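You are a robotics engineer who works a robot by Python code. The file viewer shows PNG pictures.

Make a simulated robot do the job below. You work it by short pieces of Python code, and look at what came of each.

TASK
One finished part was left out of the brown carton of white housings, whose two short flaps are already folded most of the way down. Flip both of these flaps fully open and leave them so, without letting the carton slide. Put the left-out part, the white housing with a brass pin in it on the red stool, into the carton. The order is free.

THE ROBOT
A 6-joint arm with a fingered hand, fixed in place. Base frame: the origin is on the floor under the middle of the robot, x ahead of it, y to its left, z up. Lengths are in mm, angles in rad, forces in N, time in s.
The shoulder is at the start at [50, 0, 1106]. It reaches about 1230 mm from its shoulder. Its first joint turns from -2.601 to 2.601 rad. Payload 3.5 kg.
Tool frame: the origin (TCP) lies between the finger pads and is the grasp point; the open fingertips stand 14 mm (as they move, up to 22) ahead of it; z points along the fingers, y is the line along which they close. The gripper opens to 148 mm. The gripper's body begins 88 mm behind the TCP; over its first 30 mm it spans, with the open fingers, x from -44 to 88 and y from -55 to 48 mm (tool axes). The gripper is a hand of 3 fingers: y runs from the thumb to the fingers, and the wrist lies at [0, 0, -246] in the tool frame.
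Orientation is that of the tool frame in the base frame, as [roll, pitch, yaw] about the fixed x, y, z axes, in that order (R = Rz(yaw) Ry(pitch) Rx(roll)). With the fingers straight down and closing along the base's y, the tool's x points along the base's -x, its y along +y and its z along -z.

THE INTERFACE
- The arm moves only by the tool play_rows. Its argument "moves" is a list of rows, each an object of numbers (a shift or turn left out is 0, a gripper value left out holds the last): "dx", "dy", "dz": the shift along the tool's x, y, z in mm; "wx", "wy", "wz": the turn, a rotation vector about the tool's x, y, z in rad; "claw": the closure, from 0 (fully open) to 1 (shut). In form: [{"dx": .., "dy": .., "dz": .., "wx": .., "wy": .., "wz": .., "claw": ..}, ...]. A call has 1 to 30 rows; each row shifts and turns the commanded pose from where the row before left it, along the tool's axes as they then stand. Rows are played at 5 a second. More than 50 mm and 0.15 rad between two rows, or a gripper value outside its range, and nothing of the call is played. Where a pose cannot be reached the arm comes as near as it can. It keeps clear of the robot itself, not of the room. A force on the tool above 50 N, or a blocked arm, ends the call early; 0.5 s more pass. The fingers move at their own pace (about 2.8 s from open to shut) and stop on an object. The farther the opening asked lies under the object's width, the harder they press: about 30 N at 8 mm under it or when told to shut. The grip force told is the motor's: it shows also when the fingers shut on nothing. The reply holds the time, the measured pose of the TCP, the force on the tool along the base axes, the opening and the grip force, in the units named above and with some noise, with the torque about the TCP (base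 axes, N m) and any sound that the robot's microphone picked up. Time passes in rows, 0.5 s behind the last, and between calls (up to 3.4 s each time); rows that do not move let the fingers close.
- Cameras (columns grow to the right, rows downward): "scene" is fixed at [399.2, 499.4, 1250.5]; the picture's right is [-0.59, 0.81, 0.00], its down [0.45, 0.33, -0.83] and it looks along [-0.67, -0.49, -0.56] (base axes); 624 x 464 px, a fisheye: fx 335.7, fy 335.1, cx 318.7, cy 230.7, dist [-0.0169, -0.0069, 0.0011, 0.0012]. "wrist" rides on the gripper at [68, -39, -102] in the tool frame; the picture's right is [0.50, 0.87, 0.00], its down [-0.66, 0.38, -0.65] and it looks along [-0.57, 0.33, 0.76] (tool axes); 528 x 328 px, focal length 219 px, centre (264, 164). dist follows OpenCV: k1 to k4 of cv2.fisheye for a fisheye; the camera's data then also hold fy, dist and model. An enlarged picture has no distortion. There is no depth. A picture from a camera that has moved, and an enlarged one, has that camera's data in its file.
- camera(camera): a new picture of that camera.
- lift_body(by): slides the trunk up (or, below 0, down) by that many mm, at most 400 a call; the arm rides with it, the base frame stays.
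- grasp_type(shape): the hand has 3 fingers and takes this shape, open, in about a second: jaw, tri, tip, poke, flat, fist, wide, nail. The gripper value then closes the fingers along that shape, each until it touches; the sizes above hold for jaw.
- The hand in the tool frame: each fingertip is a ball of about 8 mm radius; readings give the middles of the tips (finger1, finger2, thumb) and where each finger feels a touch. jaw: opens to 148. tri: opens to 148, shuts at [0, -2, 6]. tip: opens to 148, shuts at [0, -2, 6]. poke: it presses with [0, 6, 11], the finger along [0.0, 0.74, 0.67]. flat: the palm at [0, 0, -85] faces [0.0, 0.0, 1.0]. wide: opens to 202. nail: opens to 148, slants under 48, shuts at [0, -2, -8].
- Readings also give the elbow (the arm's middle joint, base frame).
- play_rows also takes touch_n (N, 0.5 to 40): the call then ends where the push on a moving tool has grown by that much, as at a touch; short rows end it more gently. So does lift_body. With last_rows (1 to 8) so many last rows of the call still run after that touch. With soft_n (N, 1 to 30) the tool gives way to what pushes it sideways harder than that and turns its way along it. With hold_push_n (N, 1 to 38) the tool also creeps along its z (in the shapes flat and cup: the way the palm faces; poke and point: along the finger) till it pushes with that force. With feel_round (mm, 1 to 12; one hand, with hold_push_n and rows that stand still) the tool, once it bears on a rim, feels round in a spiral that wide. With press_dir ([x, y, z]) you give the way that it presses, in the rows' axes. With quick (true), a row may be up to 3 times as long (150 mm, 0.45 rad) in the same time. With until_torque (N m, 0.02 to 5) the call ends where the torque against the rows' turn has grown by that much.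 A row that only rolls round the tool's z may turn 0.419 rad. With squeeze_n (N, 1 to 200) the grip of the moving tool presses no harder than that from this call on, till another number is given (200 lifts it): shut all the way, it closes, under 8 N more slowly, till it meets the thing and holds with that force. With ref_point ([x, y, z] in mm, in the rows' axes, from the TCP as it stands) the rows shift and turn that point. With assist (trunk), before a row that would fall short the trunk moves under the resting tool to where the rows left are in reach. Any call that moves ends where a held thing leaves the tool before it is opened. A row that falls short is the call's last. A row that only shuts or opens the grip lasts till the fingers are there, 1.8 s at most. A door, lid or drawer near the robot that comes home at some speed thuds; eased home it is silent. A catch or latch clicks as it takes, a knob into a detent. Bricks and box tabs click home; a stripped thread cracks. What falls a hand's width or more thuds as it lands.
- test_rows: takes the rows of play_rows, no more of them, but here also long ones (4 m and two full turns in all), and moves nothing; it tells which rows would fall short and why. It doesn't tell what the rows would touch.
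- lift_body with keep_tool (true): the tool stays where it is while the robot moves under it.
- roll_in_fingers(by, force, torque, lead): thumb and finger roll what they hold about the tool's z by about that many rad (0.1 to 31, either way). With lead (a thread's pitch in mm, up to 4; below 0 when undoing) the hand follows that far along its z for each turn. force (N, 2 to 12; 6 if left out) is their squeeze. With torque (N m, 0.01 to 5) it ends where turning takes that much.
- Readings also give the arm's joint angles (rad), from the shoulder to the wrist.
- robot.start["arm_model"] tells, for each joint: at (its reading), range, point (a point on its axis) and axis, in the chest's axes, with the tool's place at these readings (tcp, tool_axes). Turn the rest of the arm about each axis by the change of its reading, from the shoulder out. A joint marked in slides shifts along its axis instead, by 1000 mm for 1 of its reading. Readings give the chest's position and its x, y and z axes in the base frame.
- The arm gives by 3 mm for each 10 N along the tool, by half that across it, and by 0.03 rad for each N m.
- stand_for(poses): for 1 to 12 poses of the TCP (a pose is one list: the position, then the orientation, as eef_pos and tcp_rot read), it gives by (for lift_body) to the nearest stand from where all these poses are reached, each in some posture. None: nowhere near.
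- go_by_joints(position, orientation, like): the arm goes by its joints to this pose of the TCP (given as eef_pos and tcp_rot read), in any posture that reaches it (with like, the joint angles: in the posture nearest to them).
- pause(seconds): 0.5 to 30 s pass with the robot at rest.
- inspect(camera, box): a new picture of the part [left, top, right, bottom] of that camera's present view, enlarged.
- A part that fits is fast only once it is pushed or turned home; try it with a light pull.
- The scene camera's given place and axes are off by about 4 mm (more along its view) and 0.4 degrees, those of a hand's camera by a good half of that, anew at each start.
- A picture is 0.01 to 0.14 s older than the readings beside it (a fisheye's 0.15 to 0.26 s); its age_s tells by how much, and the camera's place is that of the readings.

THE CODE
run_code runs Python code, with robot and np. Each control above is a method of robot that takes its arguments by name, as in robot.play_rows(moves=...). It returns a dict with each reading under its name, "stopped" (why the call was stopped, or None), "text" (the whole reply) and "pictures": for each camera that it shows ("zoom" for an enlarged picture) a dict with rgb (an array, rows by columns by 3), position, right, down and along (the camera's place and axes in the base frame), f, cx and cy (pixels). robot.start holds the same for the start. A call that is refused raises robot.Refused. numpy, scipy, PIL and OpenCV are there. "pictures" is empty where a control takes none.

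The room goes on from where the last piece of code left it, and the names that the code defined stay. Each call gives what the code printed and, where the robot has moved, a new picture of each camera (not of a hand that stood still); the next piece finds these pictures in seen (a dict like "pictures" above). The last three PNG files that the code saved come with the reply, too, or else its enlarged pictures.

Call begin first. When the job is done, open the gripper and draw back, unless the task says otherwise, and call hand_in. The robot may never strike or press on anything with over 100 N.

Request:
begin()

```text
The code runs in /workdir/runs/start0.
clock: 0.0
eef_pos: [401.2, -462.8, 860.4]
tcp_rot: [3.141, 0.0, -3.141]
force: [0.0, 0.2, 0.1]
ft_torque: [-0.01, -0.01, -0.02]
grip_width: 147.9
grip_force: 0.1
shape: jaw
fingertips: [[70.4, 40.9, 6.0], [-71.7, 40.9, 5.2], [-0.1, -81.8, 6.2]]
joint angles: [0.922, 0.0, 0.07, 0.07, 0.0, -1.571, -2.492]
elbow: [339.0, -381.8, 1106.8]
trunk travel left (down, up): [-621.0, 349.0]
chest position: [-0.4, -0.0, 1106.7]
chest axes: [[1.0, 0.0, 0.0], [0.0, 1.0, 0.0], [0.0, 0.0, 1.0]]
at 0 s; pictures: scene, wrist
```

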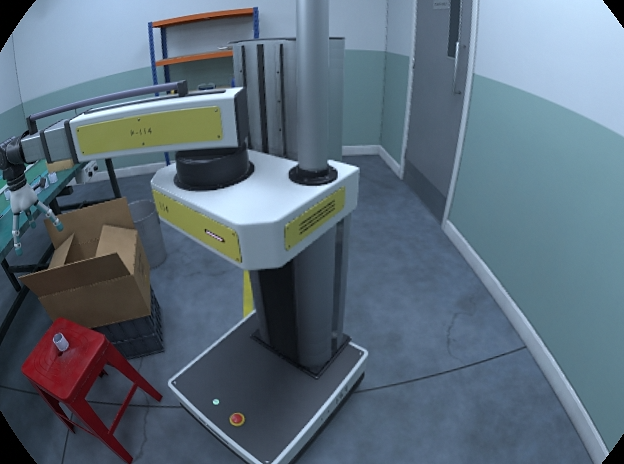

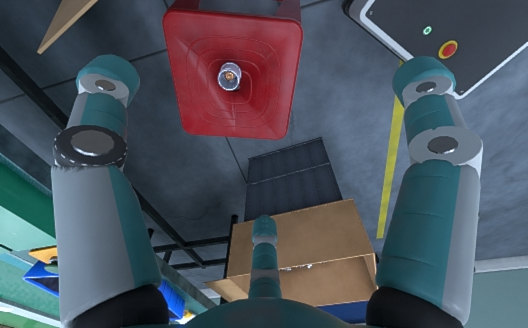

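```python
import pprint
s=robot.start
for k,v in s.items():
    if k!='pictures': print(k, v if k!='text' else '')
for c,p in s['pictures'].items():
    print(c,{k:(v if k!='rgb' else v.shape) for k,v in p.items()})
from PIL import Image
r=robot.inspect(camera='scene',box=[0,170,200,400])
print(r['text'])
Image.fromarray(r['pictures']['zoom']['rgb']).save('z1.png')
print({k:(v if k!='rgb' else v.shape) for k,v in r['pictures']['zoom'].items()})
r=robot.inspect(camera='wrist',box=[150,0,330,140])
Image.fromarray(r['pictures']['zoom']['rgb']).save('z2.png')
```

```text
stopped None
text 
clock 0.0
eef_pos [401.2, -462.8, 860.4]
tcp_rot [3.141, 0.0, -3.141]
force [0.0, 0.2, 0.1]
ft_torque [-0.01, -0.01, -0.02]
grip_width 147.9
grip_force 0.1
shape jaw
fingertips [[70.4, 40.9, 6.0], [-71.7, 40.9, 5.2], [-0.1, -81.8, 6.2]]
joint angles [0.922, 0.0, 0.07, 0.07, 0.0, -1.571, -2.492]
elbow [339.0, -381.8, 1106.8]
trunk travel left (down, up) [-621.0, 349.0]
chest position [-0.4, -0.0, 1106.7]
chest axes [[1.0, 0.0, 0.0], [0.0, 1.0, 0.0], [0.0, 0.0, 1.0]]
arm_model {'at': [0.92084, 0.0, 0.07016, 0.07016, -0.00017, -1.5708, -2.49163], 'range': [[-2.56563, 2.56563], [0.0, 0.0], [0.0, 0.27925], [0.0, 0.27925], [-2.86234, 2.86234], [-2.00713, 2.00713], [-3.00197, 3.00197]], 'point': [[50.0, 0.0, -109.9], [50.0, 0.0, 0.1], [286.1, -310.6, 0.1], [340.7, -382.4, 0.1], [340.7, -382.4, 0.1], [401.2, -462.0, 0.1], [401.2, -462.0, -64.9]], 'axis': [[0.0, 0.0, -1.0], [0.0, 0.0, 0.0], [0.6051, -0.7961, 0.0], [0.6051, -0.7961, 0.0], [0.6051, -0.7961, 0.0], [-0.7961, -0.6051, 0.0001], [-0.0001, 0.0, -1.0]], 'slides': [False, False, True, True, False, False, False], 'tcp': [401.2, -462.0, -245.6], 'tool_axes': [[-1.0, 0.0, 0.0001], [0.0, 1.0, 0.0], [-0.0001, 0.0, -1.0]]}
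scene {'position': array([ 399.2,  499.4, 1250.5]), 'right': array([-0.5867,  0.8098,  0.    ]), 'down': array([ 0.4518,  0.3273, -0.8299]), 'along': array([-0.6721, -0.4869, -0.5579]), 'f': 335.7, 'cx': 318.7, 'cy': 230.7, 'fy': 335.1, 'dist': array([-0.0169, -0.0069,  0.0011,  0.0012]), 'model': 'fisheye', 'age_s': 0.223, 'rgb': (464, 624, 3)}
wrist {'position': array([ 334. , -502.4,  961.6]), 'right': array([-5.009e-01,  8.655e-01,  8.000e-04]), 'down': array([0.654 , 0.378 , 0.6553]), 'along': array([ 0.5668,  0.3287, -0.7554]), 'f': 219.2, 'cx': 264.0, 'cy': 164.0, 'age_s': 0.054, 'rgb': (328, 528, 3)}
1.35 times; it has an f, cx and cy of its own
{'position': array([ 399.2,  499.4, 1250.5]), 'right': array([-0.5867,  0.8098,  0.    ]), 'down': array([ 0.4518,  0.3273, -0.8299]), 'along': array([-0.6721, -0.4869, -0.5579]), 'f': 452.3, 'cx': 792.8, 'cy': 165.0, 'age_s': 0.223, 'rgb': (624, 624, 3)}
at 0 s; pictures: z1.png, z2.png
```

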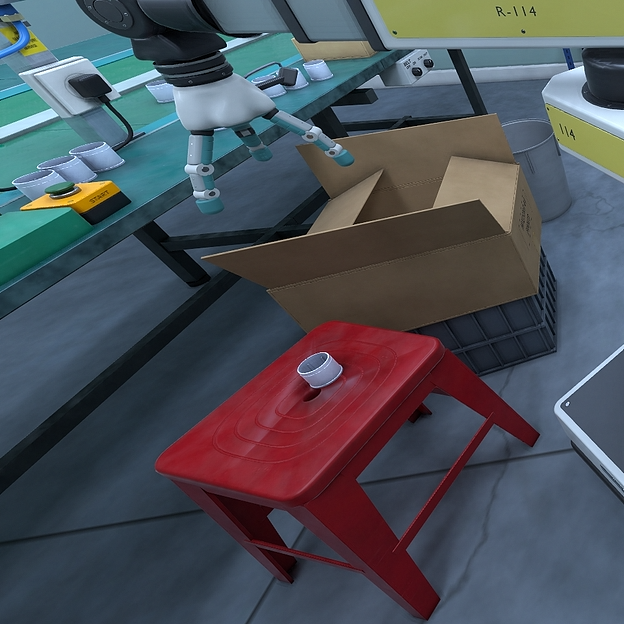

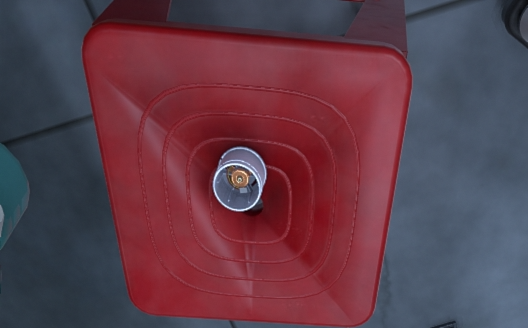

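```python
from scipy.spatial.transform import Rotation as Rot
import cv2
np.set_printoptions(precision=3,suppress=True)
def ray(p,u,v):
    x=(u-p['cx'])/p['f']; y=(v-p['cy'])/p.get('fy',p['f'])
    if p.get('model')=='fisheye':
        k=p['dist']; td=np.hypot(x,y); t=td
        for i in range(20):
            t=td/(1+k[0]*t**2+k[1]*t**4+k[2]*t**6+k[3]*t**8)
        d=np.array([np.sin(t)*x/td,np.sin(t)*y/td,np.cos(t)])
    else: d=np.array([x,y,1.])
    w=d[0]*np.array(p['right'])+d[1]*np.array(p['down'])+d[2]*np.array(p['along'])
    return np.array(p['position'],float),w/np.linalg.norm(w)
def atz(p,u,v,z):
    o,d=ray(p,u,v); return o+d*(z-o[2])/d[2]
def tri(*obs):
    A=np.zeros((3,3));b=np.zeros(3);rs=[]
    for p,u,v in obs:
        o,d=ray(p,u,v);M=np.eye(3)-np.outer(d,d);A+=M;b+=M@o;rs.append((o,M))
    X=np.linalg.solve(A,b)
    return X,[round(float(np.linalg.norm(M@(X-o))),1) for o,M in rs]
def proj(p,X):
    d=np.array(X,float)-p['position']; c=np.array([d@p['right'],d@p['down'],d@p['along']])
    if p.get('model')=='fisheye':
        k=p['dist'];r=np.hypot(c[0],c[1]);t=np.arctan2(r,c[2]);td=t*(1+k[0]*t**2+k[1]*t**4+k[2]*t**6+k[3]*t**8)
        return np.array([p['cx']+p['f']*td*c[0]/r,p['cy']+p['fy']*td*c[1]/r])
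    return np.array([p['cx']+p['f']*c[0]/c[2],p['cy']+p['f']*c[1]/c[2]])
def zoom(cam,box,name=None):
    r=robot.inspect(camera=cam,box=list(box)); p=r['pictures']['zoom']
    if name: Image.fromarray(p['rgb']).save(name)
    return p
W0=s['pictures']['wrist'];S0=s['pictures']['scene']
a=zoom('wrist',[190,170,400,328],'z1.png')
b=zoom('scene',[10,185,170,345],'z2.png')
c=zoom('scene',[35,320,90,370],'z3.png')
print(tri((S0,60,343),(W0,230,76)))
```

```text
(array([ 520.563, -482.484,  474.448]), [3.7, 3.7])
at 0 s; pictures: z1.png, z2.png, z3.png
```

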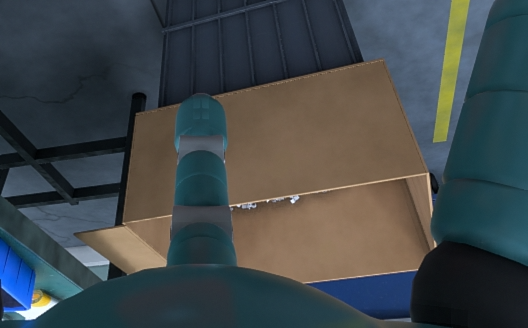

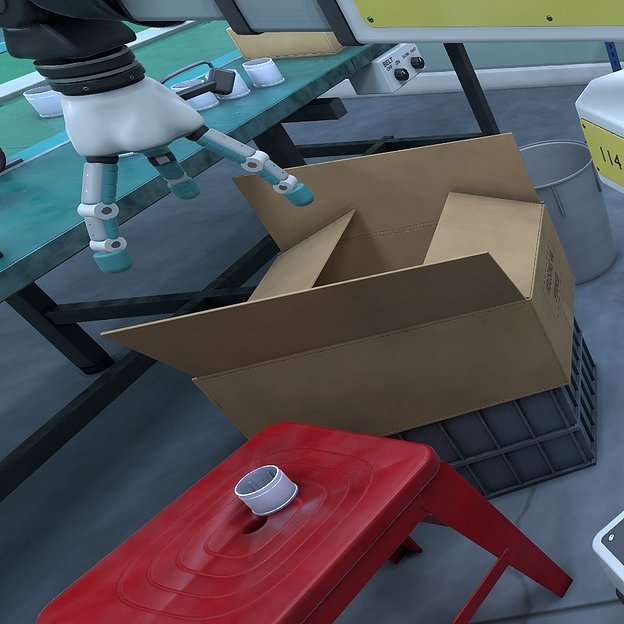

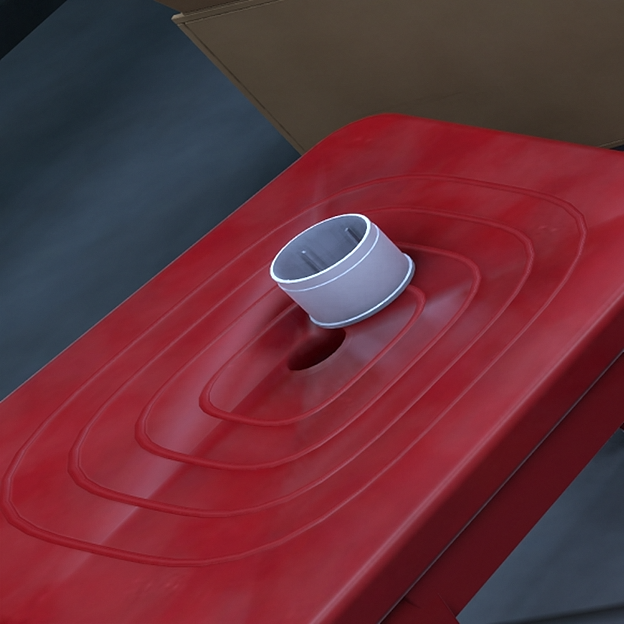

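```python
ST={'r':s}
def upd(r):
    ST['r']=r; return r
def pose():
    r=ST['r']; return np.array(r['eef_pos'],float),Rot.from_euler('xyz',r['tcp_rot']).as_matrix()
def show(r):
    print('t',r.get('clock'),'pos',r['eef_pos'],'rot',r['tcp_rot'],'F',r['force'],'T',r['ft_torque'],'w',r['grip_width'],'gf',r['grip_force'],'stop',r['stopped'])
    print('  q',r['joint angles'],'trunk',r['trunk travel left (down, up)'], {k:v for k,v in r.items() if 'sound' in k or 'touch' in k or 'hear' in k})
def rows_to(path,step=30,astep=0.1,p0=None,R0=None):
    if p0 is None: p0,R0=pose()
    rows=[]
    for p1,R1 in path:
        p1=np.array(p1,float)
        if R1 is None: R1=R0
        rv=Rot.from_matrix(R0.T@R1).as_rotvec()
        n=max(1,int(np.ceil(max(np.linalg.norm(p1-p0)/step,np.linalg.norm(rv)/astep))))
        Rc=R0
        for i in range(n):
            d=Rc.T@((p1-p0)/n); w=rv/n
            rows.append(dict(dx=float(d[0]),dy=float(d[1]),dz=float(d[2]),wx=float(w[0]),wy=float(w[1]),wz=float(w[2])))
            Rc=Rc@Rot.from_rotvec(w).as_matrix()
        p0,R0=p1,R1
    return rows
def go(path,step=30,astep=0.1,test=True,quiet=False,**kw):
    rows=rows_to(path,step,astep)
    r=None
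    for i in range(0,len(rows),30):
        r=upd(robot.play_rows(moves=rows[i:i+30],**kw))
        if r['stopped']: break
    if not quiet: show(r)
    return r
def testp(path):
    rows=rows_to(path,step=2000,astep=1.5)
    return robot.test_rows(moves=rows)['text']
def Rdown(yaw):  # yaw=0: start orientation
    return Rot.from_euler('z',yaw).as_matrix()@np.diag([-1.,1,-1])
def cam(c,name=None,scale=2):
    p=robot.camera(camera=c)['pictures'][c]
    if name:
        im=Image.fromarray(p['rgb']); im.resize((im.width*scale,im.height*scale),Image.LANCZOS).save(name)
    return p
r=upd(robot.lift_body(by=170)); print(r['text'])
print(testp([([250,-600,1030],Rdown(-1.2))]))
print(testp([([250,-600,1030],Rdown(-2.1))]))
```

```text
clock: 2.5
eef_pos: [401.9, -461.7, 1030.4]
tcp_rot: [3.141, 0.0, -3.141]
force: [0.4, 0.5, 0.6]
ft_torque: [0.04, 0.01, 0.02]
grip_width: 147.9
grip_force: 0.1
shape: jaw
fingertips: [[70.4, 40.9, 6.0], [-71.7, 40.9, 5.2], [-0.1, -81.8, 6.2]]
joint angles: [0.922, 0.0, 0.07, 0.07, 0.0, -1.571, -2.492]
elbow: [341.3, -383.8, 1274.8]
trunk travel left (down, up): [-791.0, 179.0]
chest position: [0.2, -1.6, 1277.4]
chest axes: [[1.0, 0.0, 0.0], [0.0, 1.0, 0.0], [0.0, 0.0, 1.0]]
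every row is in reach
fingertips at the last pose, as now bent (base frame): [[262.0, -519.0, 1024.0], [313.0, -652.0, 1025.0], [173.0, -630.0, 1025.0]]
every row is in reach
fingertips at the last pose, as now bent (base frame): [[320.0, -560.0, 1024.0], [249.0, -682.0, 1024.0], [178.0, -559.0, 1024.0]]
at 2 s; pictures: scene, wrist
```

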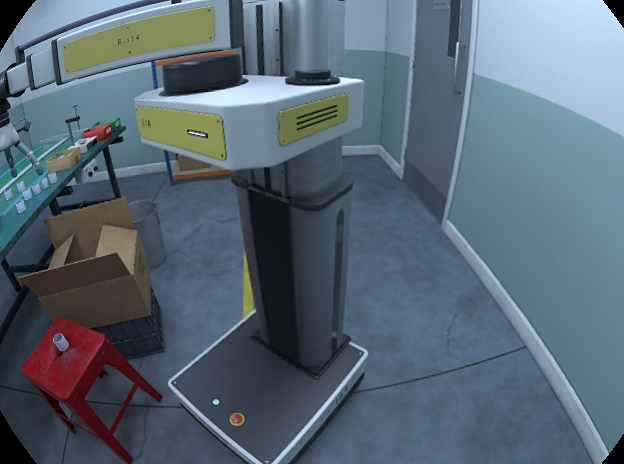

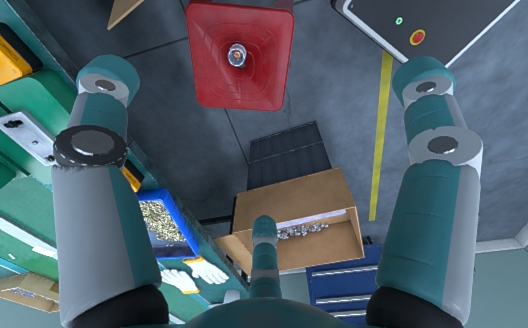

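```python
W1=seen['wrist'];S1=seen['scene']
r=go([([230,-600,1030],Rdown(-2.1))],step=40,astep=0.12)
W2=cam('wrist','w2.png')
a=zoom('wrist',[130,0,400,230],'z1.png')
```

```text
t 4.5 pos [317.5, -527.4, 1030.8] rot [3.138, 0.001, 2.151] F [-0.4, -0.9, -0.4] T [0.04, 0.0, 0.04] w 147.9 gf 0.1 stop None
  q [1.101, 0.0, 0.077, 0.077, 0.003, -1.569, -1.679] trunk [-791.0, 179.0] {}
at 5 s; pictures: scene, wrist, w2.png, z1.png
```

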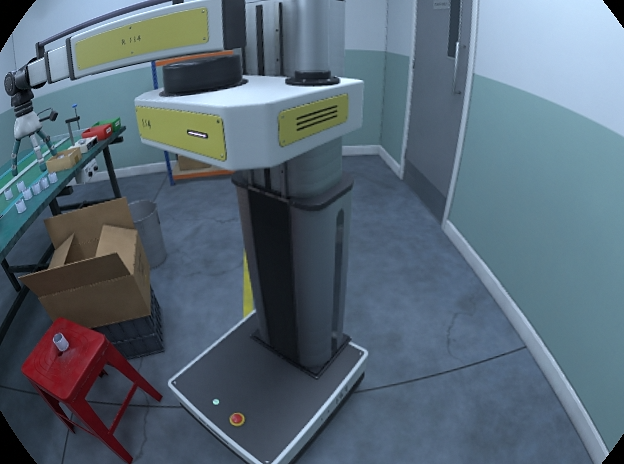

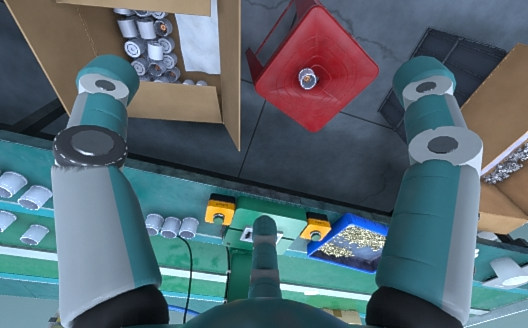

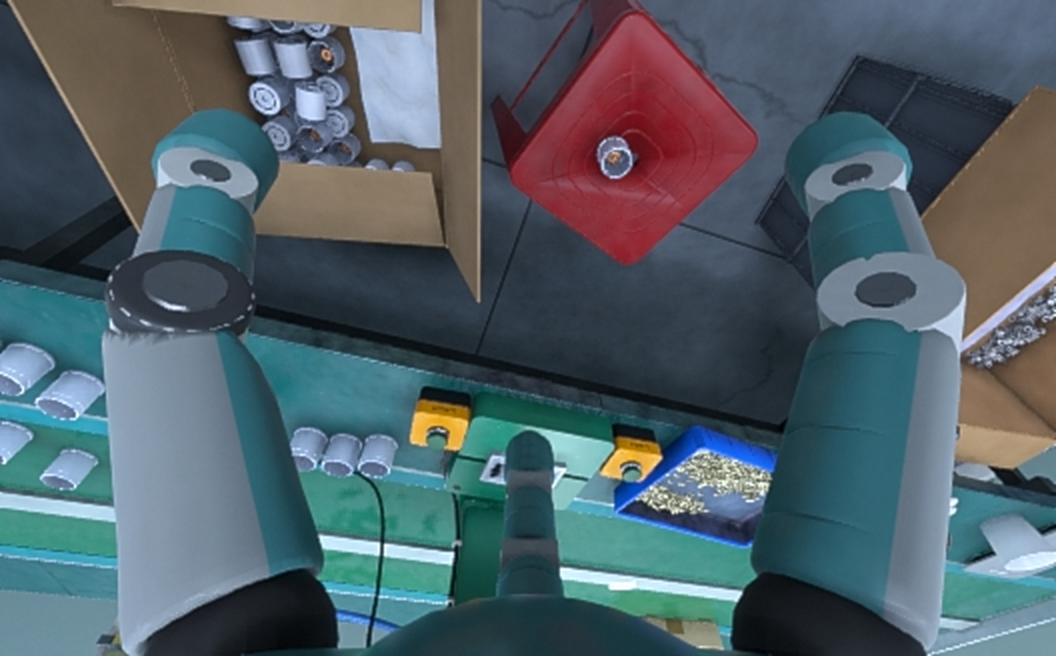

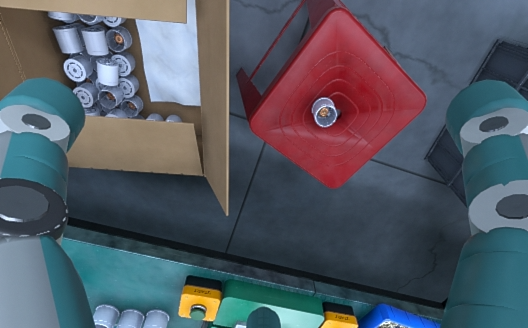

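```python
print(r['text']); print(r.keys())
rows=rows_to([([230,-600,1030],Rdown(-2.1))],40,0.12); print(len(rows),rows[:2])
print(robot.camera(camera='wrist')['text'])
```

```text
clock: 4.5
eef_pos: [317.5, -527.4, 1030.8]
tcp_rot: [3.138, 0.001, 2.151]
force: [-0.4, -0.9, -0.4]
ft_torque: [0.04, 0.0, 0.04]
grip_width: 147.9
grip_force: 0.1
shape: jaw
fingertips: [[70.4, 40.9, 6.0], [-71.7, 40.9, 5.2], [-0.1, -81.8, 6.2]]
joint angles: [1.101, 0.0, 0.077, 0.077, 0.003, -1.569, -1.679]
elbow: [271.2, -437.5, 1278.2]
out of reach, approached as far as the arm can: row 9 (row 9: the arm can't take that pose from this posture; short by 7.0 mm and 0.052 rad)
joints allow a turn about the tool's z of: [4.538, -1.222]
trunk travel left (down, up): [-791.0, 179.0]
chest position: [0.2, -1.6, 1277.4]
chest axes: [[1.0, 0.0, 0.0], [0.0, 1.0, 0.0], [0.0, 0.0, 1.0]]
dict_keys(['stopped', 'text', 'clock', 'eef_pos', 'tcp_rot', 'force', 'ft_torque', 'grip_width', 'grip_force', 'shape', 'fingertips', 'joint angles', 'elbow', 'out of reach, approached as far as the arm can', "joints allow a turn about the tool's z of", 'trunk travel left (down, up)', 'chest position', 'chest axes', 'pictures'])
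10 [{'dx': -1.2751276882130842, 'dy': -11.298181008642063, 'dz': 0.04068506743633555, 'wx': 0.0003771087704302618, 'wy': -0.00010975920037660358, 'wz': 0.11094078018454687}, {'dx': -2.5181425356905875, 'dy': -11.0875345533446, 'dz': 0.04511871380547231, 'wx': 0.0003771087704302618, 'wy': -0.00010975920037660358, 'wz': 0.11094078018454687}]
taken
at 5 s; pictures: none, as the robot has not moved
```

```python
BASE={'stopped','text','clock','eef_pos','tcp_rot','force','ft_torque','grip_width','grip_force','shape','fingertips','joint angles','elbow','trunk travel left (down, up)','chest position','chest axes','pictures'}
def show(r):
    print('t',r.get('clock'),'pos',r['eef_pos'],'rot',r['tcp_rot'],'F',r['force'],'T',r['ft_torque'],'w',r['grip_width'],'gf',r['grip_force'],'stop',r['stopped'])
    print('  q',r['joint angles'],'trunk',r['trunk travel left (down, up)'], {k:v for k,v in r.items() if k not in BASE})
def short(r): return any('out of reach' in k for k in r)
def go(path,step=30,astep=0.08,quiet=False,**kw):
    rows=rows_to(path,step,astep)
    r=None
    for i in range(0,len(rows),30):
        r=upd(robot.play_rows(moves=rows[i:i+30],**kw))
        if r['stopped'] or short(r): break
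    if not quiet or r['stopped'] or short(r): show(r)
    return r
print(robot.test_rows(moves=rows)['text'])
r=go([([170,-560,1030],Rdown(-1.5))],step=20,astep=0.06)
W3=cam('wrist','w3.png')
```

```text
would fall short: row 5 (row 5: the arm can't take that pose from this posture; short by 11.0 mm and 0.105 rad; no clear posture reaches the last pose from here; with assist the robot looks for a place from which the rows are in reach)
fingertips at the last pose, as now bent (base frame): [[303.0, -560.0, 1021.0], [231.0, -682.0, 1021.0], [161.0, -558.0, 1021.0]]
t 5.1 pos [304.8, -531.7, 1030.0] rot [3.138, 0.002, 2.09] F [-0.5, 0.9, 0.0] T [0.03, 0.01, -0.01] w 147.9 gf 0.1 stop None
  q [1.126, 0.0, 0.073, 0.073, 0.003, -1.569, -1.646] trunk [-791.0, 179.0] {'out of reach, approached as far as the arm can': "row 2 (row 2: the arm can't take that pose from this posture; short by 18.0 mm and 0.052 rad)", "joints allow a turn about the tool's z of": [4.538, -1.222]}
at 5 s; pictures: scene, wrist, w3.png
```

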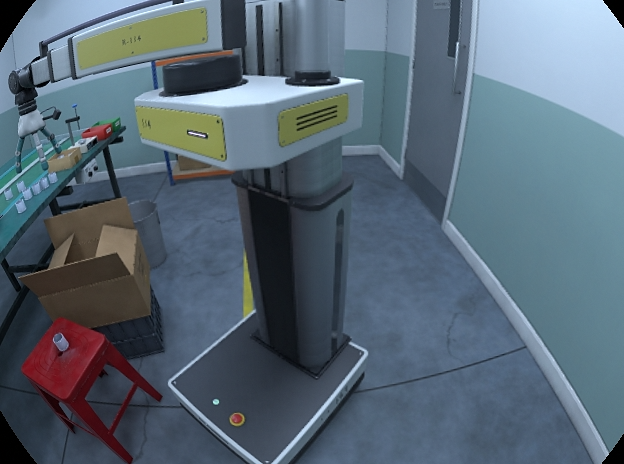

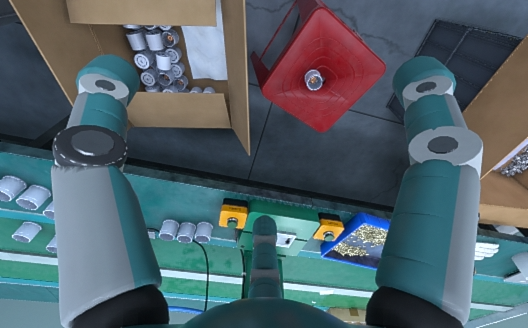

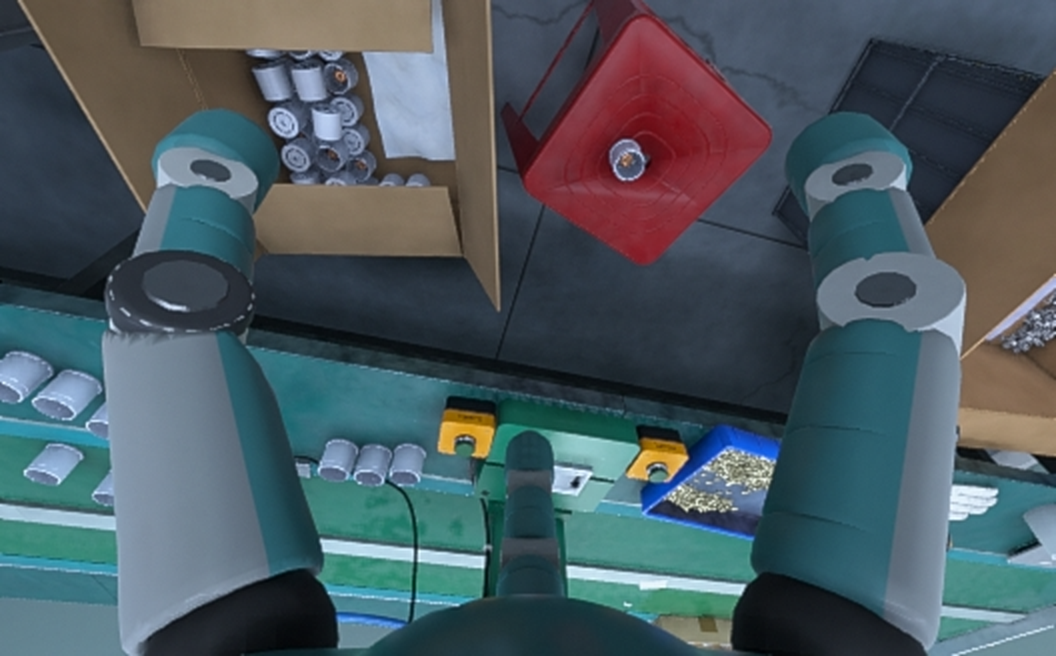

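```python
def T(path,step=20,astep=0.06):
    rows=rows_to(path,step,astep)
    if len(rows)>30: rows=rows_to(path,step*len(rows)/28,astep*len(rows)/28)
    t=robot.test_rows(moves=rows)['text']
    return len(rows),t.split('\nfingertips')[0]
p,R=pose()
print('turn -',T([(p,Rdown(-2.1))]))
print('turn +',T([(p,Rdown(0))]))
print('shift -x',T([(p+[-200,0,0],R)]))
print('shift -y',T([(p+[0,-200,0],R)]))
print('shift -x-y',T([(p+[-200,-200,0],R)]))
print('shift +x',T([(p+[200,0,0],R)]))
print('shift down',T([(p+[0,0,-200],R)]))
print(robot.stand_for(poses=[[170,-560,1030,np.pi,0,np.pi-1.5],[170,-760,1030,np.pi,0,np.pi-1.5]])['text'])
```

```text
turn - (18, 'every row is in reach')
turn + (18, 'every row is in reach')
shift -x (10, 'every row is in reach')
shift -y (10, 'every row is in reach')
shift -x-y (15, "would fall short: row 14 (row 14: the arm can't take that pose from this posture; short by 10.0 mm and 0.0 rad; another posture of the arm reaches the last pose; with assist the robot looks for a place from which the rows are in reach)")
shift +x (10, 'every row is in reach')
shift down (10, "would fall short: row 1, 2, 3, 4, 5, 6, 7, 8, 9, 10 (row 1: the arm can't take that pose from this posture; short by 20.0 mm and 0.0 rad; the last pose is in reach with the trunk moved by -200.0 mm; with assist the robot looks for a place from which the rows are in reach)")
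by: 0.0
at 5 s; pictures: scene, wrist
```

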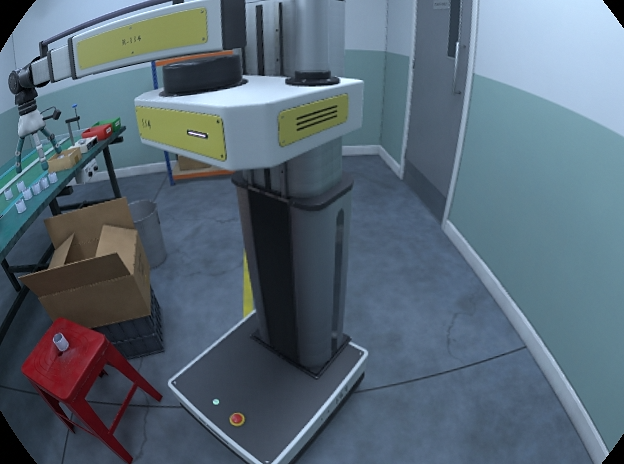

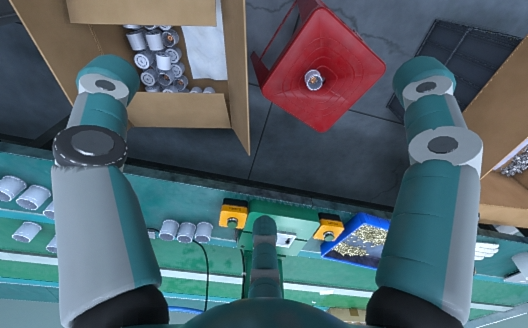

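```python
def t1(rows):
    return robot.test_rows(moves=rows)['text'].split('\nfingertips')[0][:140]
for dz in [-8,-5,-3,-2,-1.5,-1,-0.5,-0.2,0,0.2,0.5,1,1.5,2,3,5,8]:
    print(dz,t1([dict(dz=dz),dict(dx=20),dict(dx=20)]))
print(robot.test_rows(moves=[dict(dx=20)]))
```

```text
-8 would fall short: row 1 (row 1: the arm can't take that pose from this posture; short by 8.0 mm and 0.0 rad; no clear posture reaches the la
-5 would fall short: row 1 (row 1: the arm can't take that pose from this posture; short by 5.0 mm and 0.0 rad; no clear posture reaches the la
-3 would fall short: row 1 (row 1: the arm can't take that pose from this posture; short by 3.0 mm and 0.0 rad; no clear posture reaches the la
-2 every row is in reach
-1.5 every row is in reach
-1 every row is in reach
-0.5 every row is in reach
-0.2 every row is in reach
0 every row is in reach
0.2 every row is in reach
0.5 every row is in reach
1 every row is in reach
1.5 every row is in reach
2 every row is in reach
3 every row is in reach
5 would fall short: row 1 (row 1: the arm can't take that pose from this posture; short by 5.0 mm and 0.0 rad; no clear posture reaches the la
8 would fall short: row 1 (row 1: the arm can't take that pose from this posture; short by 8.0 mm and 0.0 rad; no clear posture reaches the la
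{'stopped': None, 'text': 'every row is in reach\nfingertips at the last pose, as now bent (base frame): [[294.0, -431.0, 1025.0], [365.0, -554.0, 1025.0], [223.0, -554.0, 1025.0]]', 'every row is in reach': '', 'fingertips at the last pose, as now bent (base frame)': [[294.0, -431.0, 1025.0], [365.0, -554.0, 1025.0], [223.0, -554.0, 1025.0]], 'pictures': {}}
at 5 s; pictures: scene, wrist
```

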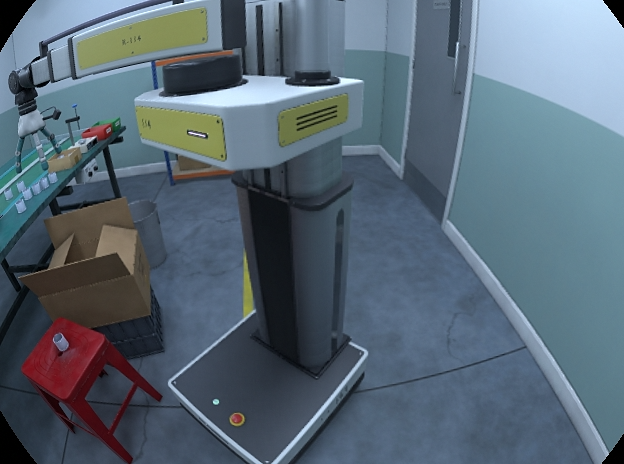

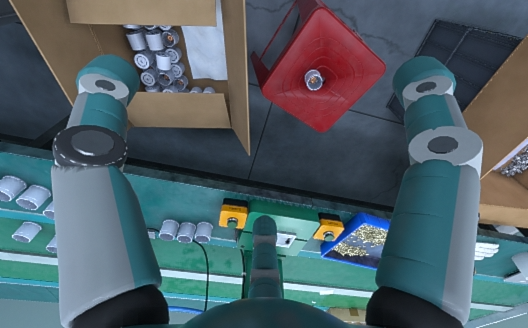

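```python
for dz in [-3,-2,-1.5,-1,-0.7,-0.5,-0.2,0,0.2,0.5,0.7,1,1.5,2,3]:
    print(dz,t1([dict(dz=dz,dx=40)])[:110],'|',t1([dict(dz=dz/5,dx=20)]*5)[:110])
```

```text
-3 would fall short: row 1 (row 1: the arm can't take that pose from this posture; short by 21.0 mm and 0.0 rad;  | every row is in reach
-2 would fall short: row 1 (row 1: the arm can't take that pose from this posture; short by 10.0 mm and 0.0 rad;  | every row is in reach
-1.5 every row is in reach | every row is in reach
-1 every row is in reach | every row is in reach
-0.7 every row is in reach | every row is in reach
-0.5 every row is in reach | every row is in reach
-0.2 every row is in reach | every row is in reach
0 every row is in reach | every row is in reach
0.2 every row is in reach | every row is in reach
0.5 every row is in reach | every row is in reach
0.7 every row is in reach | every row is in reach
1 every row is in reach | every row is in reach
1.5 every row is in reach | would fall short: row 5 (row 5: the arm can't take that pose from this posture; short by 11.0 mm and 0.0 rad; 
2 every row is in reach | would fall short: row 5 (row 5: the arm can't take that pose from this posture; short by 11.0 mm and 0.0 rad; 
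3 every row is in reach | would fall short: row 4 (row 4: the arm can't take that pose from this posture; short by 11.0 mm and 0.0 rad;
at 5 s; pictures: scene, wrist
```

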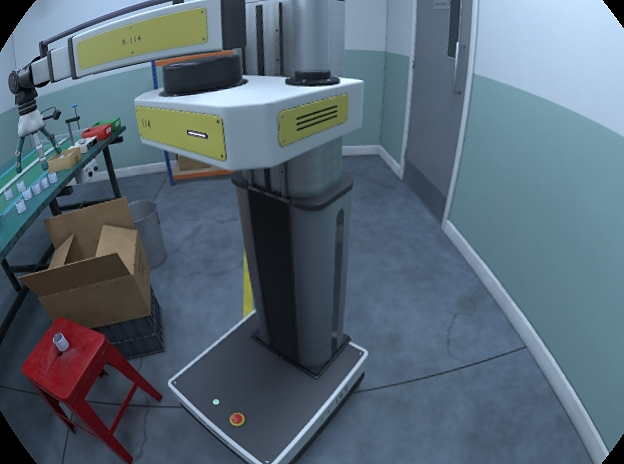

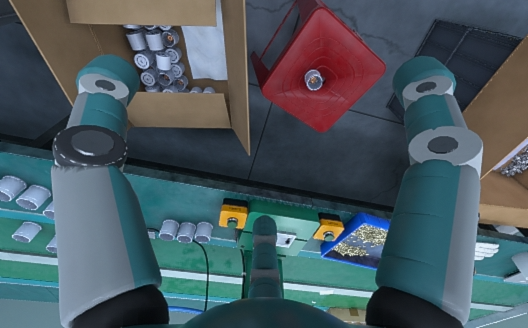

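```python
def eul(R): return [float(x) for x in Rot.from_matrix(R).as_euler('xyz')]
L=245.7
CH={'z':1276.0}
try:
    r=upd(robot.go_by_joints(position=[150,-560,CH['z']-245.6],orientation=eul(Rdown(-1.5)),like=r['joint angles'])); show(r)
except robot.Refused as e: print('refused',e)
W4=cam('wrist','w4.png')
```

```text
t 6.7 pos [148.7, -559.8, 1030.4] rot [-3.141, -0.001, 1.641] F [0.5, 1.0, 1.4] T [0.0, 0.03, 0.02] w 147.9 gf 0.1 stop None
  q [1.395, 0.0, 0.065, 0.065, 0.0, -1.571, -1.466] trunk [-791.0, 179.0] {}
at 7 s; pictures: scene, wrist, w4.png
```

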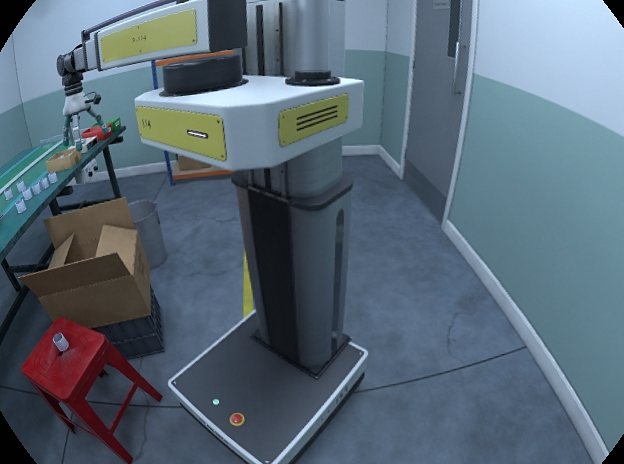

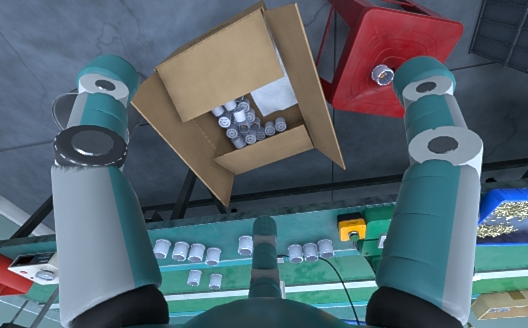

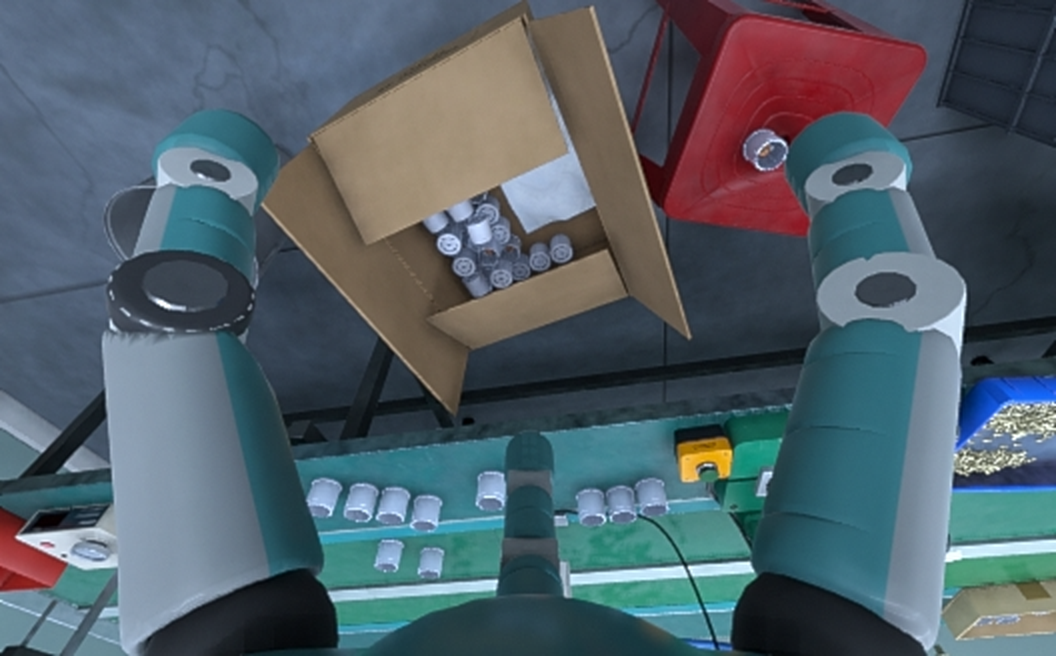

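```python
def mosaic(camn,box,nx,ny,name=None):
    # sharper big picture from several enlargements (pinhole wrist only)
    l,t,rr,b=box; w=(rr-l)/nx; h=(b-t)/ny
    ps=[[zoom(camn,[int(l+i*w),int(t+j*h),int(l+(i+1)*w),int(t+(j+1)*h)]) for i in range(nx)] for j in range(ny)]
    P=dict(ps[0][0]); f=P['f']
    base=cam(camn); k=f/base['f']
    P['cx']=(base['cx']-l)*k; P['cy']=(base['cy']-t)*k
    Wd,Hd=int((rr-l)*k),int((b-t)*k)
    out=np.zeros((Hd,Wd,3),np.uint8)
    for row in ps:
        for p in row:
            sc=f/p['f']
            M=np.array([[sc,0,P['cx']-sc*p['cx']],[0,sc,P['cy']-sc*p['cy']]])
            im=cv2.warpAffine(p['rgb'],M,(Wd,Hd),flags=cv2.INTER_LINEAR,borderMode=cv2.BORDER_REPLICATE)
            m=cv2.warpAffine(np.ones(p['rgb'].shape[:2],np.uint8),M,(Wd,Hd),flags=cv2.INTER_NEAREST)
            out[m>0]=im[m>0]
    P['rgb']=out
    if name: Image.fromarray(out).save(name)
    return P
A4=mosaic('wrist',[110,0,374,246],2,3,'a4.png'); print(A4['rgb'].shape,A4['f'],A4['cx'],A4['cy'])
SZ=zoom('scene',[15,190,165,340],'sz.png'); print(SZ['f'],SZ['cx'],SZ['cy'])
```

```text
(983, 1055, 3) 876.7 615.9297445255476 655.9251824817519
684.3 963.8 199.0
at 7 s; pictures: a4.png, sz.png
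```

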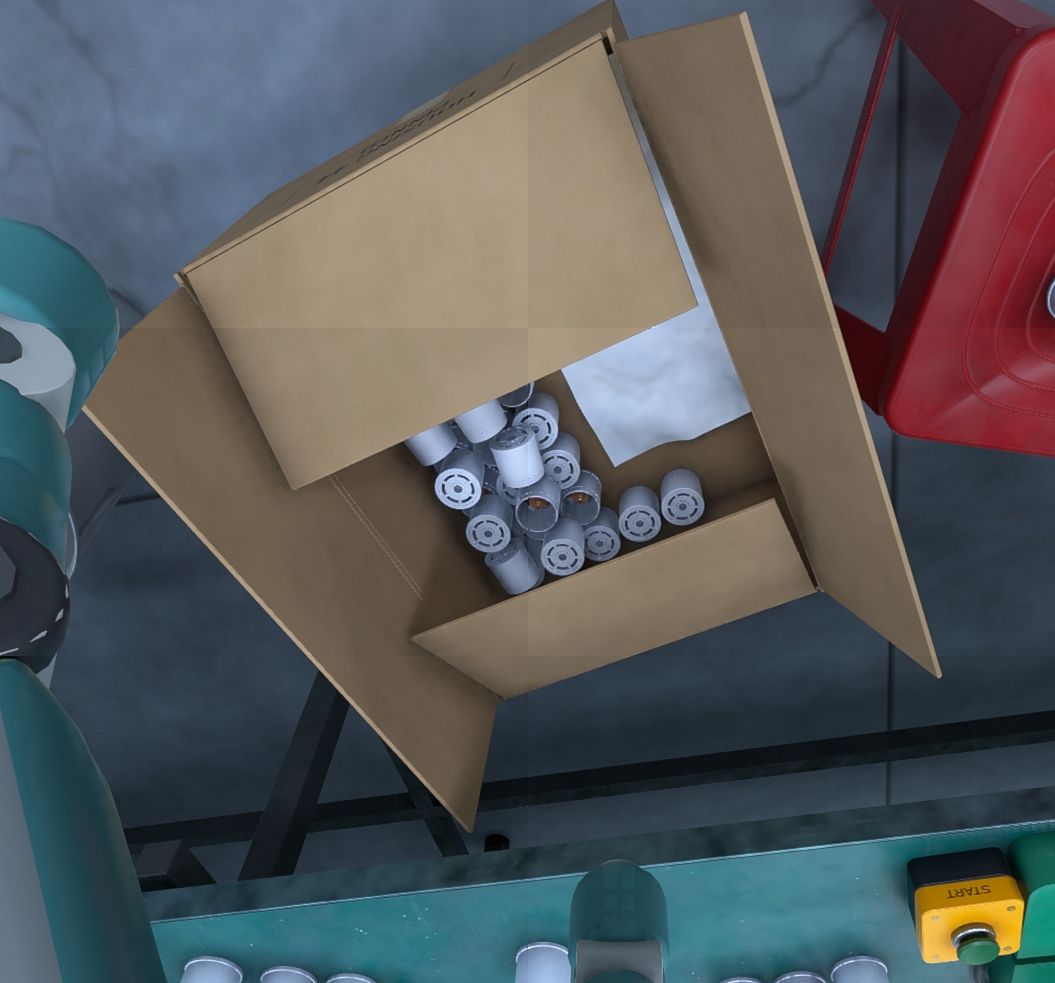

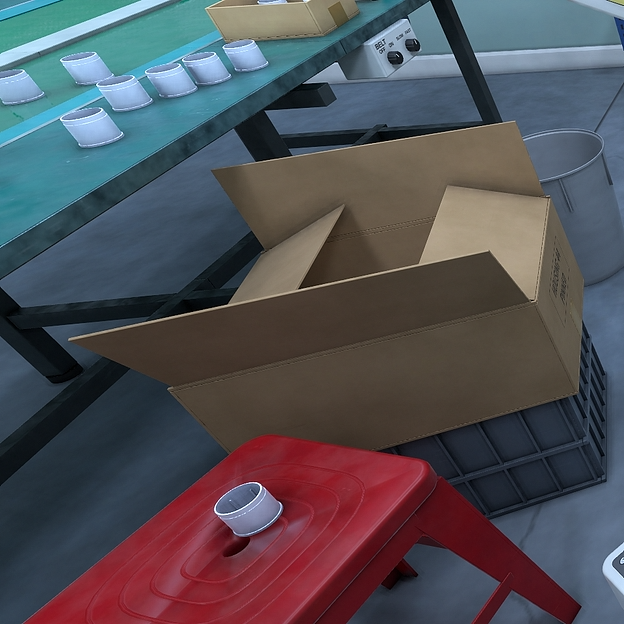

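```python
C={'hN+':((610,38),(534,302)),'hN-':((180,274),(549,197)),'hF+':((820,590),(169,388)),'hF-':((499,700),(263,251)),
'fN-':((294,489),(447,186)),'fF-':((412,638),(344,205)),'L+N':((745,13),(490,251)),'L+F':((939,676),(69,339)),'L-N':((84,408),(514,121)),'L-F':((471,830),(212,170)),'botN+':((611,0),(579,393)),'botN-':((272,192),(584,282))}
P={}
for k,(a,b) in C.items():
    P[k],e=tri((A4,*a),(SZ,*b)); print(k,P[k],e)
P['fN+']=atz(A4,698,306,P['fN-'][2]);P['fF+']=atz(A4,775,498,P['fF-'][2]);print(P['fN+'],P['fF+'])
for a,b in [('hN+','hN-'),('hF+','hF-'),('hN+','hF+'),('hN-','hF-'),('hN-','fN-'),('hF-','fF-'),('fN+','fN-'),('fF+','fF-'),('L+N','hN+'),('L-N','hN-')]:
    d=P[b]-P[a];print(a,b,d,np.linalg.norm(d),np.degrees(np.arctan2(d[1],d[0])))
```

```text
hN+ [ 137.727 -550.92   492.604] [0.0, 0.0]
hN- [ -34.128 -830.331  495.691] [1.5, 1.5]
hF+ [ 526.587 -787.807  490.831] [2.4, 2.4]
hF- [  351.687 -1069.714   493.633] [3.4, 3.4]
fN- [  94.975 -903.648  561.131] [2.5, 2.5]
fF- [ 229.717 -988.634  558.209] [2.7, 2.7]
L+N [ 174.369 -496.452  646.047] [0.6, 0.6]
L+F [ 553.668 -727.526  645.231] [1.8, 1.8]
L-N [ -27.343 -847.63   660.107] [4.1, 4.1]
L-F [  344.374 -1073.793   656.805] [2.9, 2.9]
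botN+ [ 135.581 -548.407  272.286] [0.4, 0.4]
botN- [ -35.515 -830.673  273.324] [2.0, 2.0]
[ 258.993 -630.74   561.131] [ 393.45  -711.348  558.209]
hN+ hN- [-171.856 -279.41     3.086] 328.0456745858894 -121.59424684999297
hF+ hF- [-174.9   -281.907    2.802] 331.7671842065089 -121.8162649818043
hN+ hF+ [ 388.86  -236.887   -1.773] 455.3357597093727 -31.349051168779642
hN- hF- [ 385.815 -239.383   -2.058] 454.0507304729727 -31.8179974489387
hN- fN- [129.103 -73.318  65.44 ] 162.25146156391625 -29.59222352634377
hF- fF- [-121.97    81.08    64.576] 160.06454688708143 146.38588253923496
fN+ fN- [-164.018 -272.908    0.   ] 318.40360245830857 -121.0058700276026
fF+ fF- [-163.734 -277.286    0.   ] 322.0191182878755 -120.56123520385977
L+N hN+ [ -36.642  -54.468 -153.443] 166.8957664881268 -123.92972732817255
L-N hN- [  -6.786   17.299 -164.416] 165.4626919740526 111.41718680626998
at 7 s; pictures: none, as the robot has not moved
```

```python
import time
def plane(p,a,b):
    o,d1=ray(p,*a);_,d2=ray(p,*b);n=np.cross(d1,d2);return o,n/np.linalg.norm(n)
def hit(p,uv,pl):
    o,d=ray(p,*uv);return o+d*((pl[0]-o)@pl[1])/(d@pl[1])
pl=plane(SZ,(0,248),(400,3))
for uv in [(152,921),(1054,820)]: print('bench top edge',hit(A4,uv,pl))
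print('housing on bench',tri((A4,542,960),(SZ,87,120)))
CC=np.mean([P[k] for k in ['hN+','hN-','hF+','hF-']],axis=0); ang=np.radians(-31.6)
U=np.array([np.cos(ang),np.sin(ang),0]);V=np.array([-np.sin(ang),np.cos(ang),0]);Z=np.array([0,0,1.])
def toC(X): d=np.array(X)-CC; return np.array([d@U,d@V,X[2]])
def frC(u,v,z): return np.array([CC[0],CC[1],0])+u*U+v*V+z*Z
for k in P: print(k,toC(P[k]))
print(CC)
h=zoom('scene',[40,40,130,160],'h.png')
```

```text
bench top edge [  140.982 -1170.187   764.246]
bench top edge [ 615.188 -722.647  754.674]
housing on bench (array([  418.456, -1056.854,   777.209]), [14.9, 14.9])
hN+ [-227.359  163.949  492.604]
hN- [-227.326 -164.082  495.691]
hF+ [227.969 165.943 490.831]
hF- [ 226.717 -165.81   493.633]
fN- [ -78.948 -158.881  561.131]
fF- [  80.347 -160.662  558.209]
L+N [-224.691  229.541  646.047]
L+F [219.448 231.476 645.231]
L-N [-212.482 -175.261  660.107]
L-F [ 222.626 -173.116  656.805]
botN+ [-230.504  164.964  272.286]
botN- [-228.328 -165.1    273.324]
fN+ [-82.25  159.506 561.131]
fF+ [ 74.509 161.304 558.209]
[ 245.468 -809.693  493.19 ]
at 7 s; pictures: h.png
```

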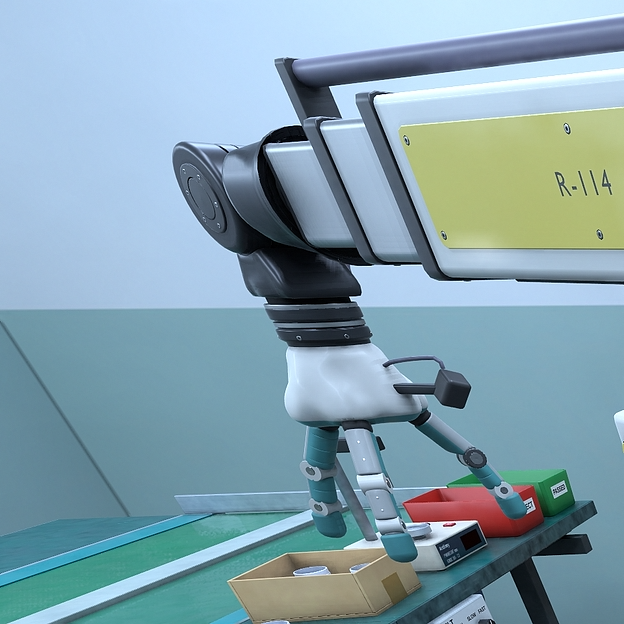

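```python
print('start btn',tri((W3,232,222),(A4,978,948)))
X=tri((W3,232,222),(A4,978,948))[0]; print(toC(X))
pl=plane(A4,(152,921),(1054,820))
for uv in [(170,173),(370,207)]:
    X=hit(W3,uv,pl);print(X,toC(X))
for W,n in [(W3,'e3.png'),(W1,'e1.png')]:
    im=cv2.resize(W['rgb'],None,fx=2,fy=2,interpolation=cv2.INTER_CUBIC)
    for t in np.linspace(-0.5,2,26):
        X=np.array([141,-1170,764.])*(1-t)+t*np.array([615.2,-722.6,754.7])
        q=proj(W,X)*2
        if np.all(np.abs(q)<3000): cv2.circle(im,(int(q[0]),int(q[1])),3,(255,0,0),-1)
    Image.fromarray(im).save(n)
```

```text
start btn (array([ 600.305, -798.96 ,  815.467]), [2.0, 2.0])
[296.6   195.071 815.467]
[ 384.818 -775.46   844.69 ] [100.75  102.175 844.69 ]
[ 629.079 -487.332  869.633] [157.819 475.57  869.633]
at 7 s; pictures: e3.png, e1.png
```

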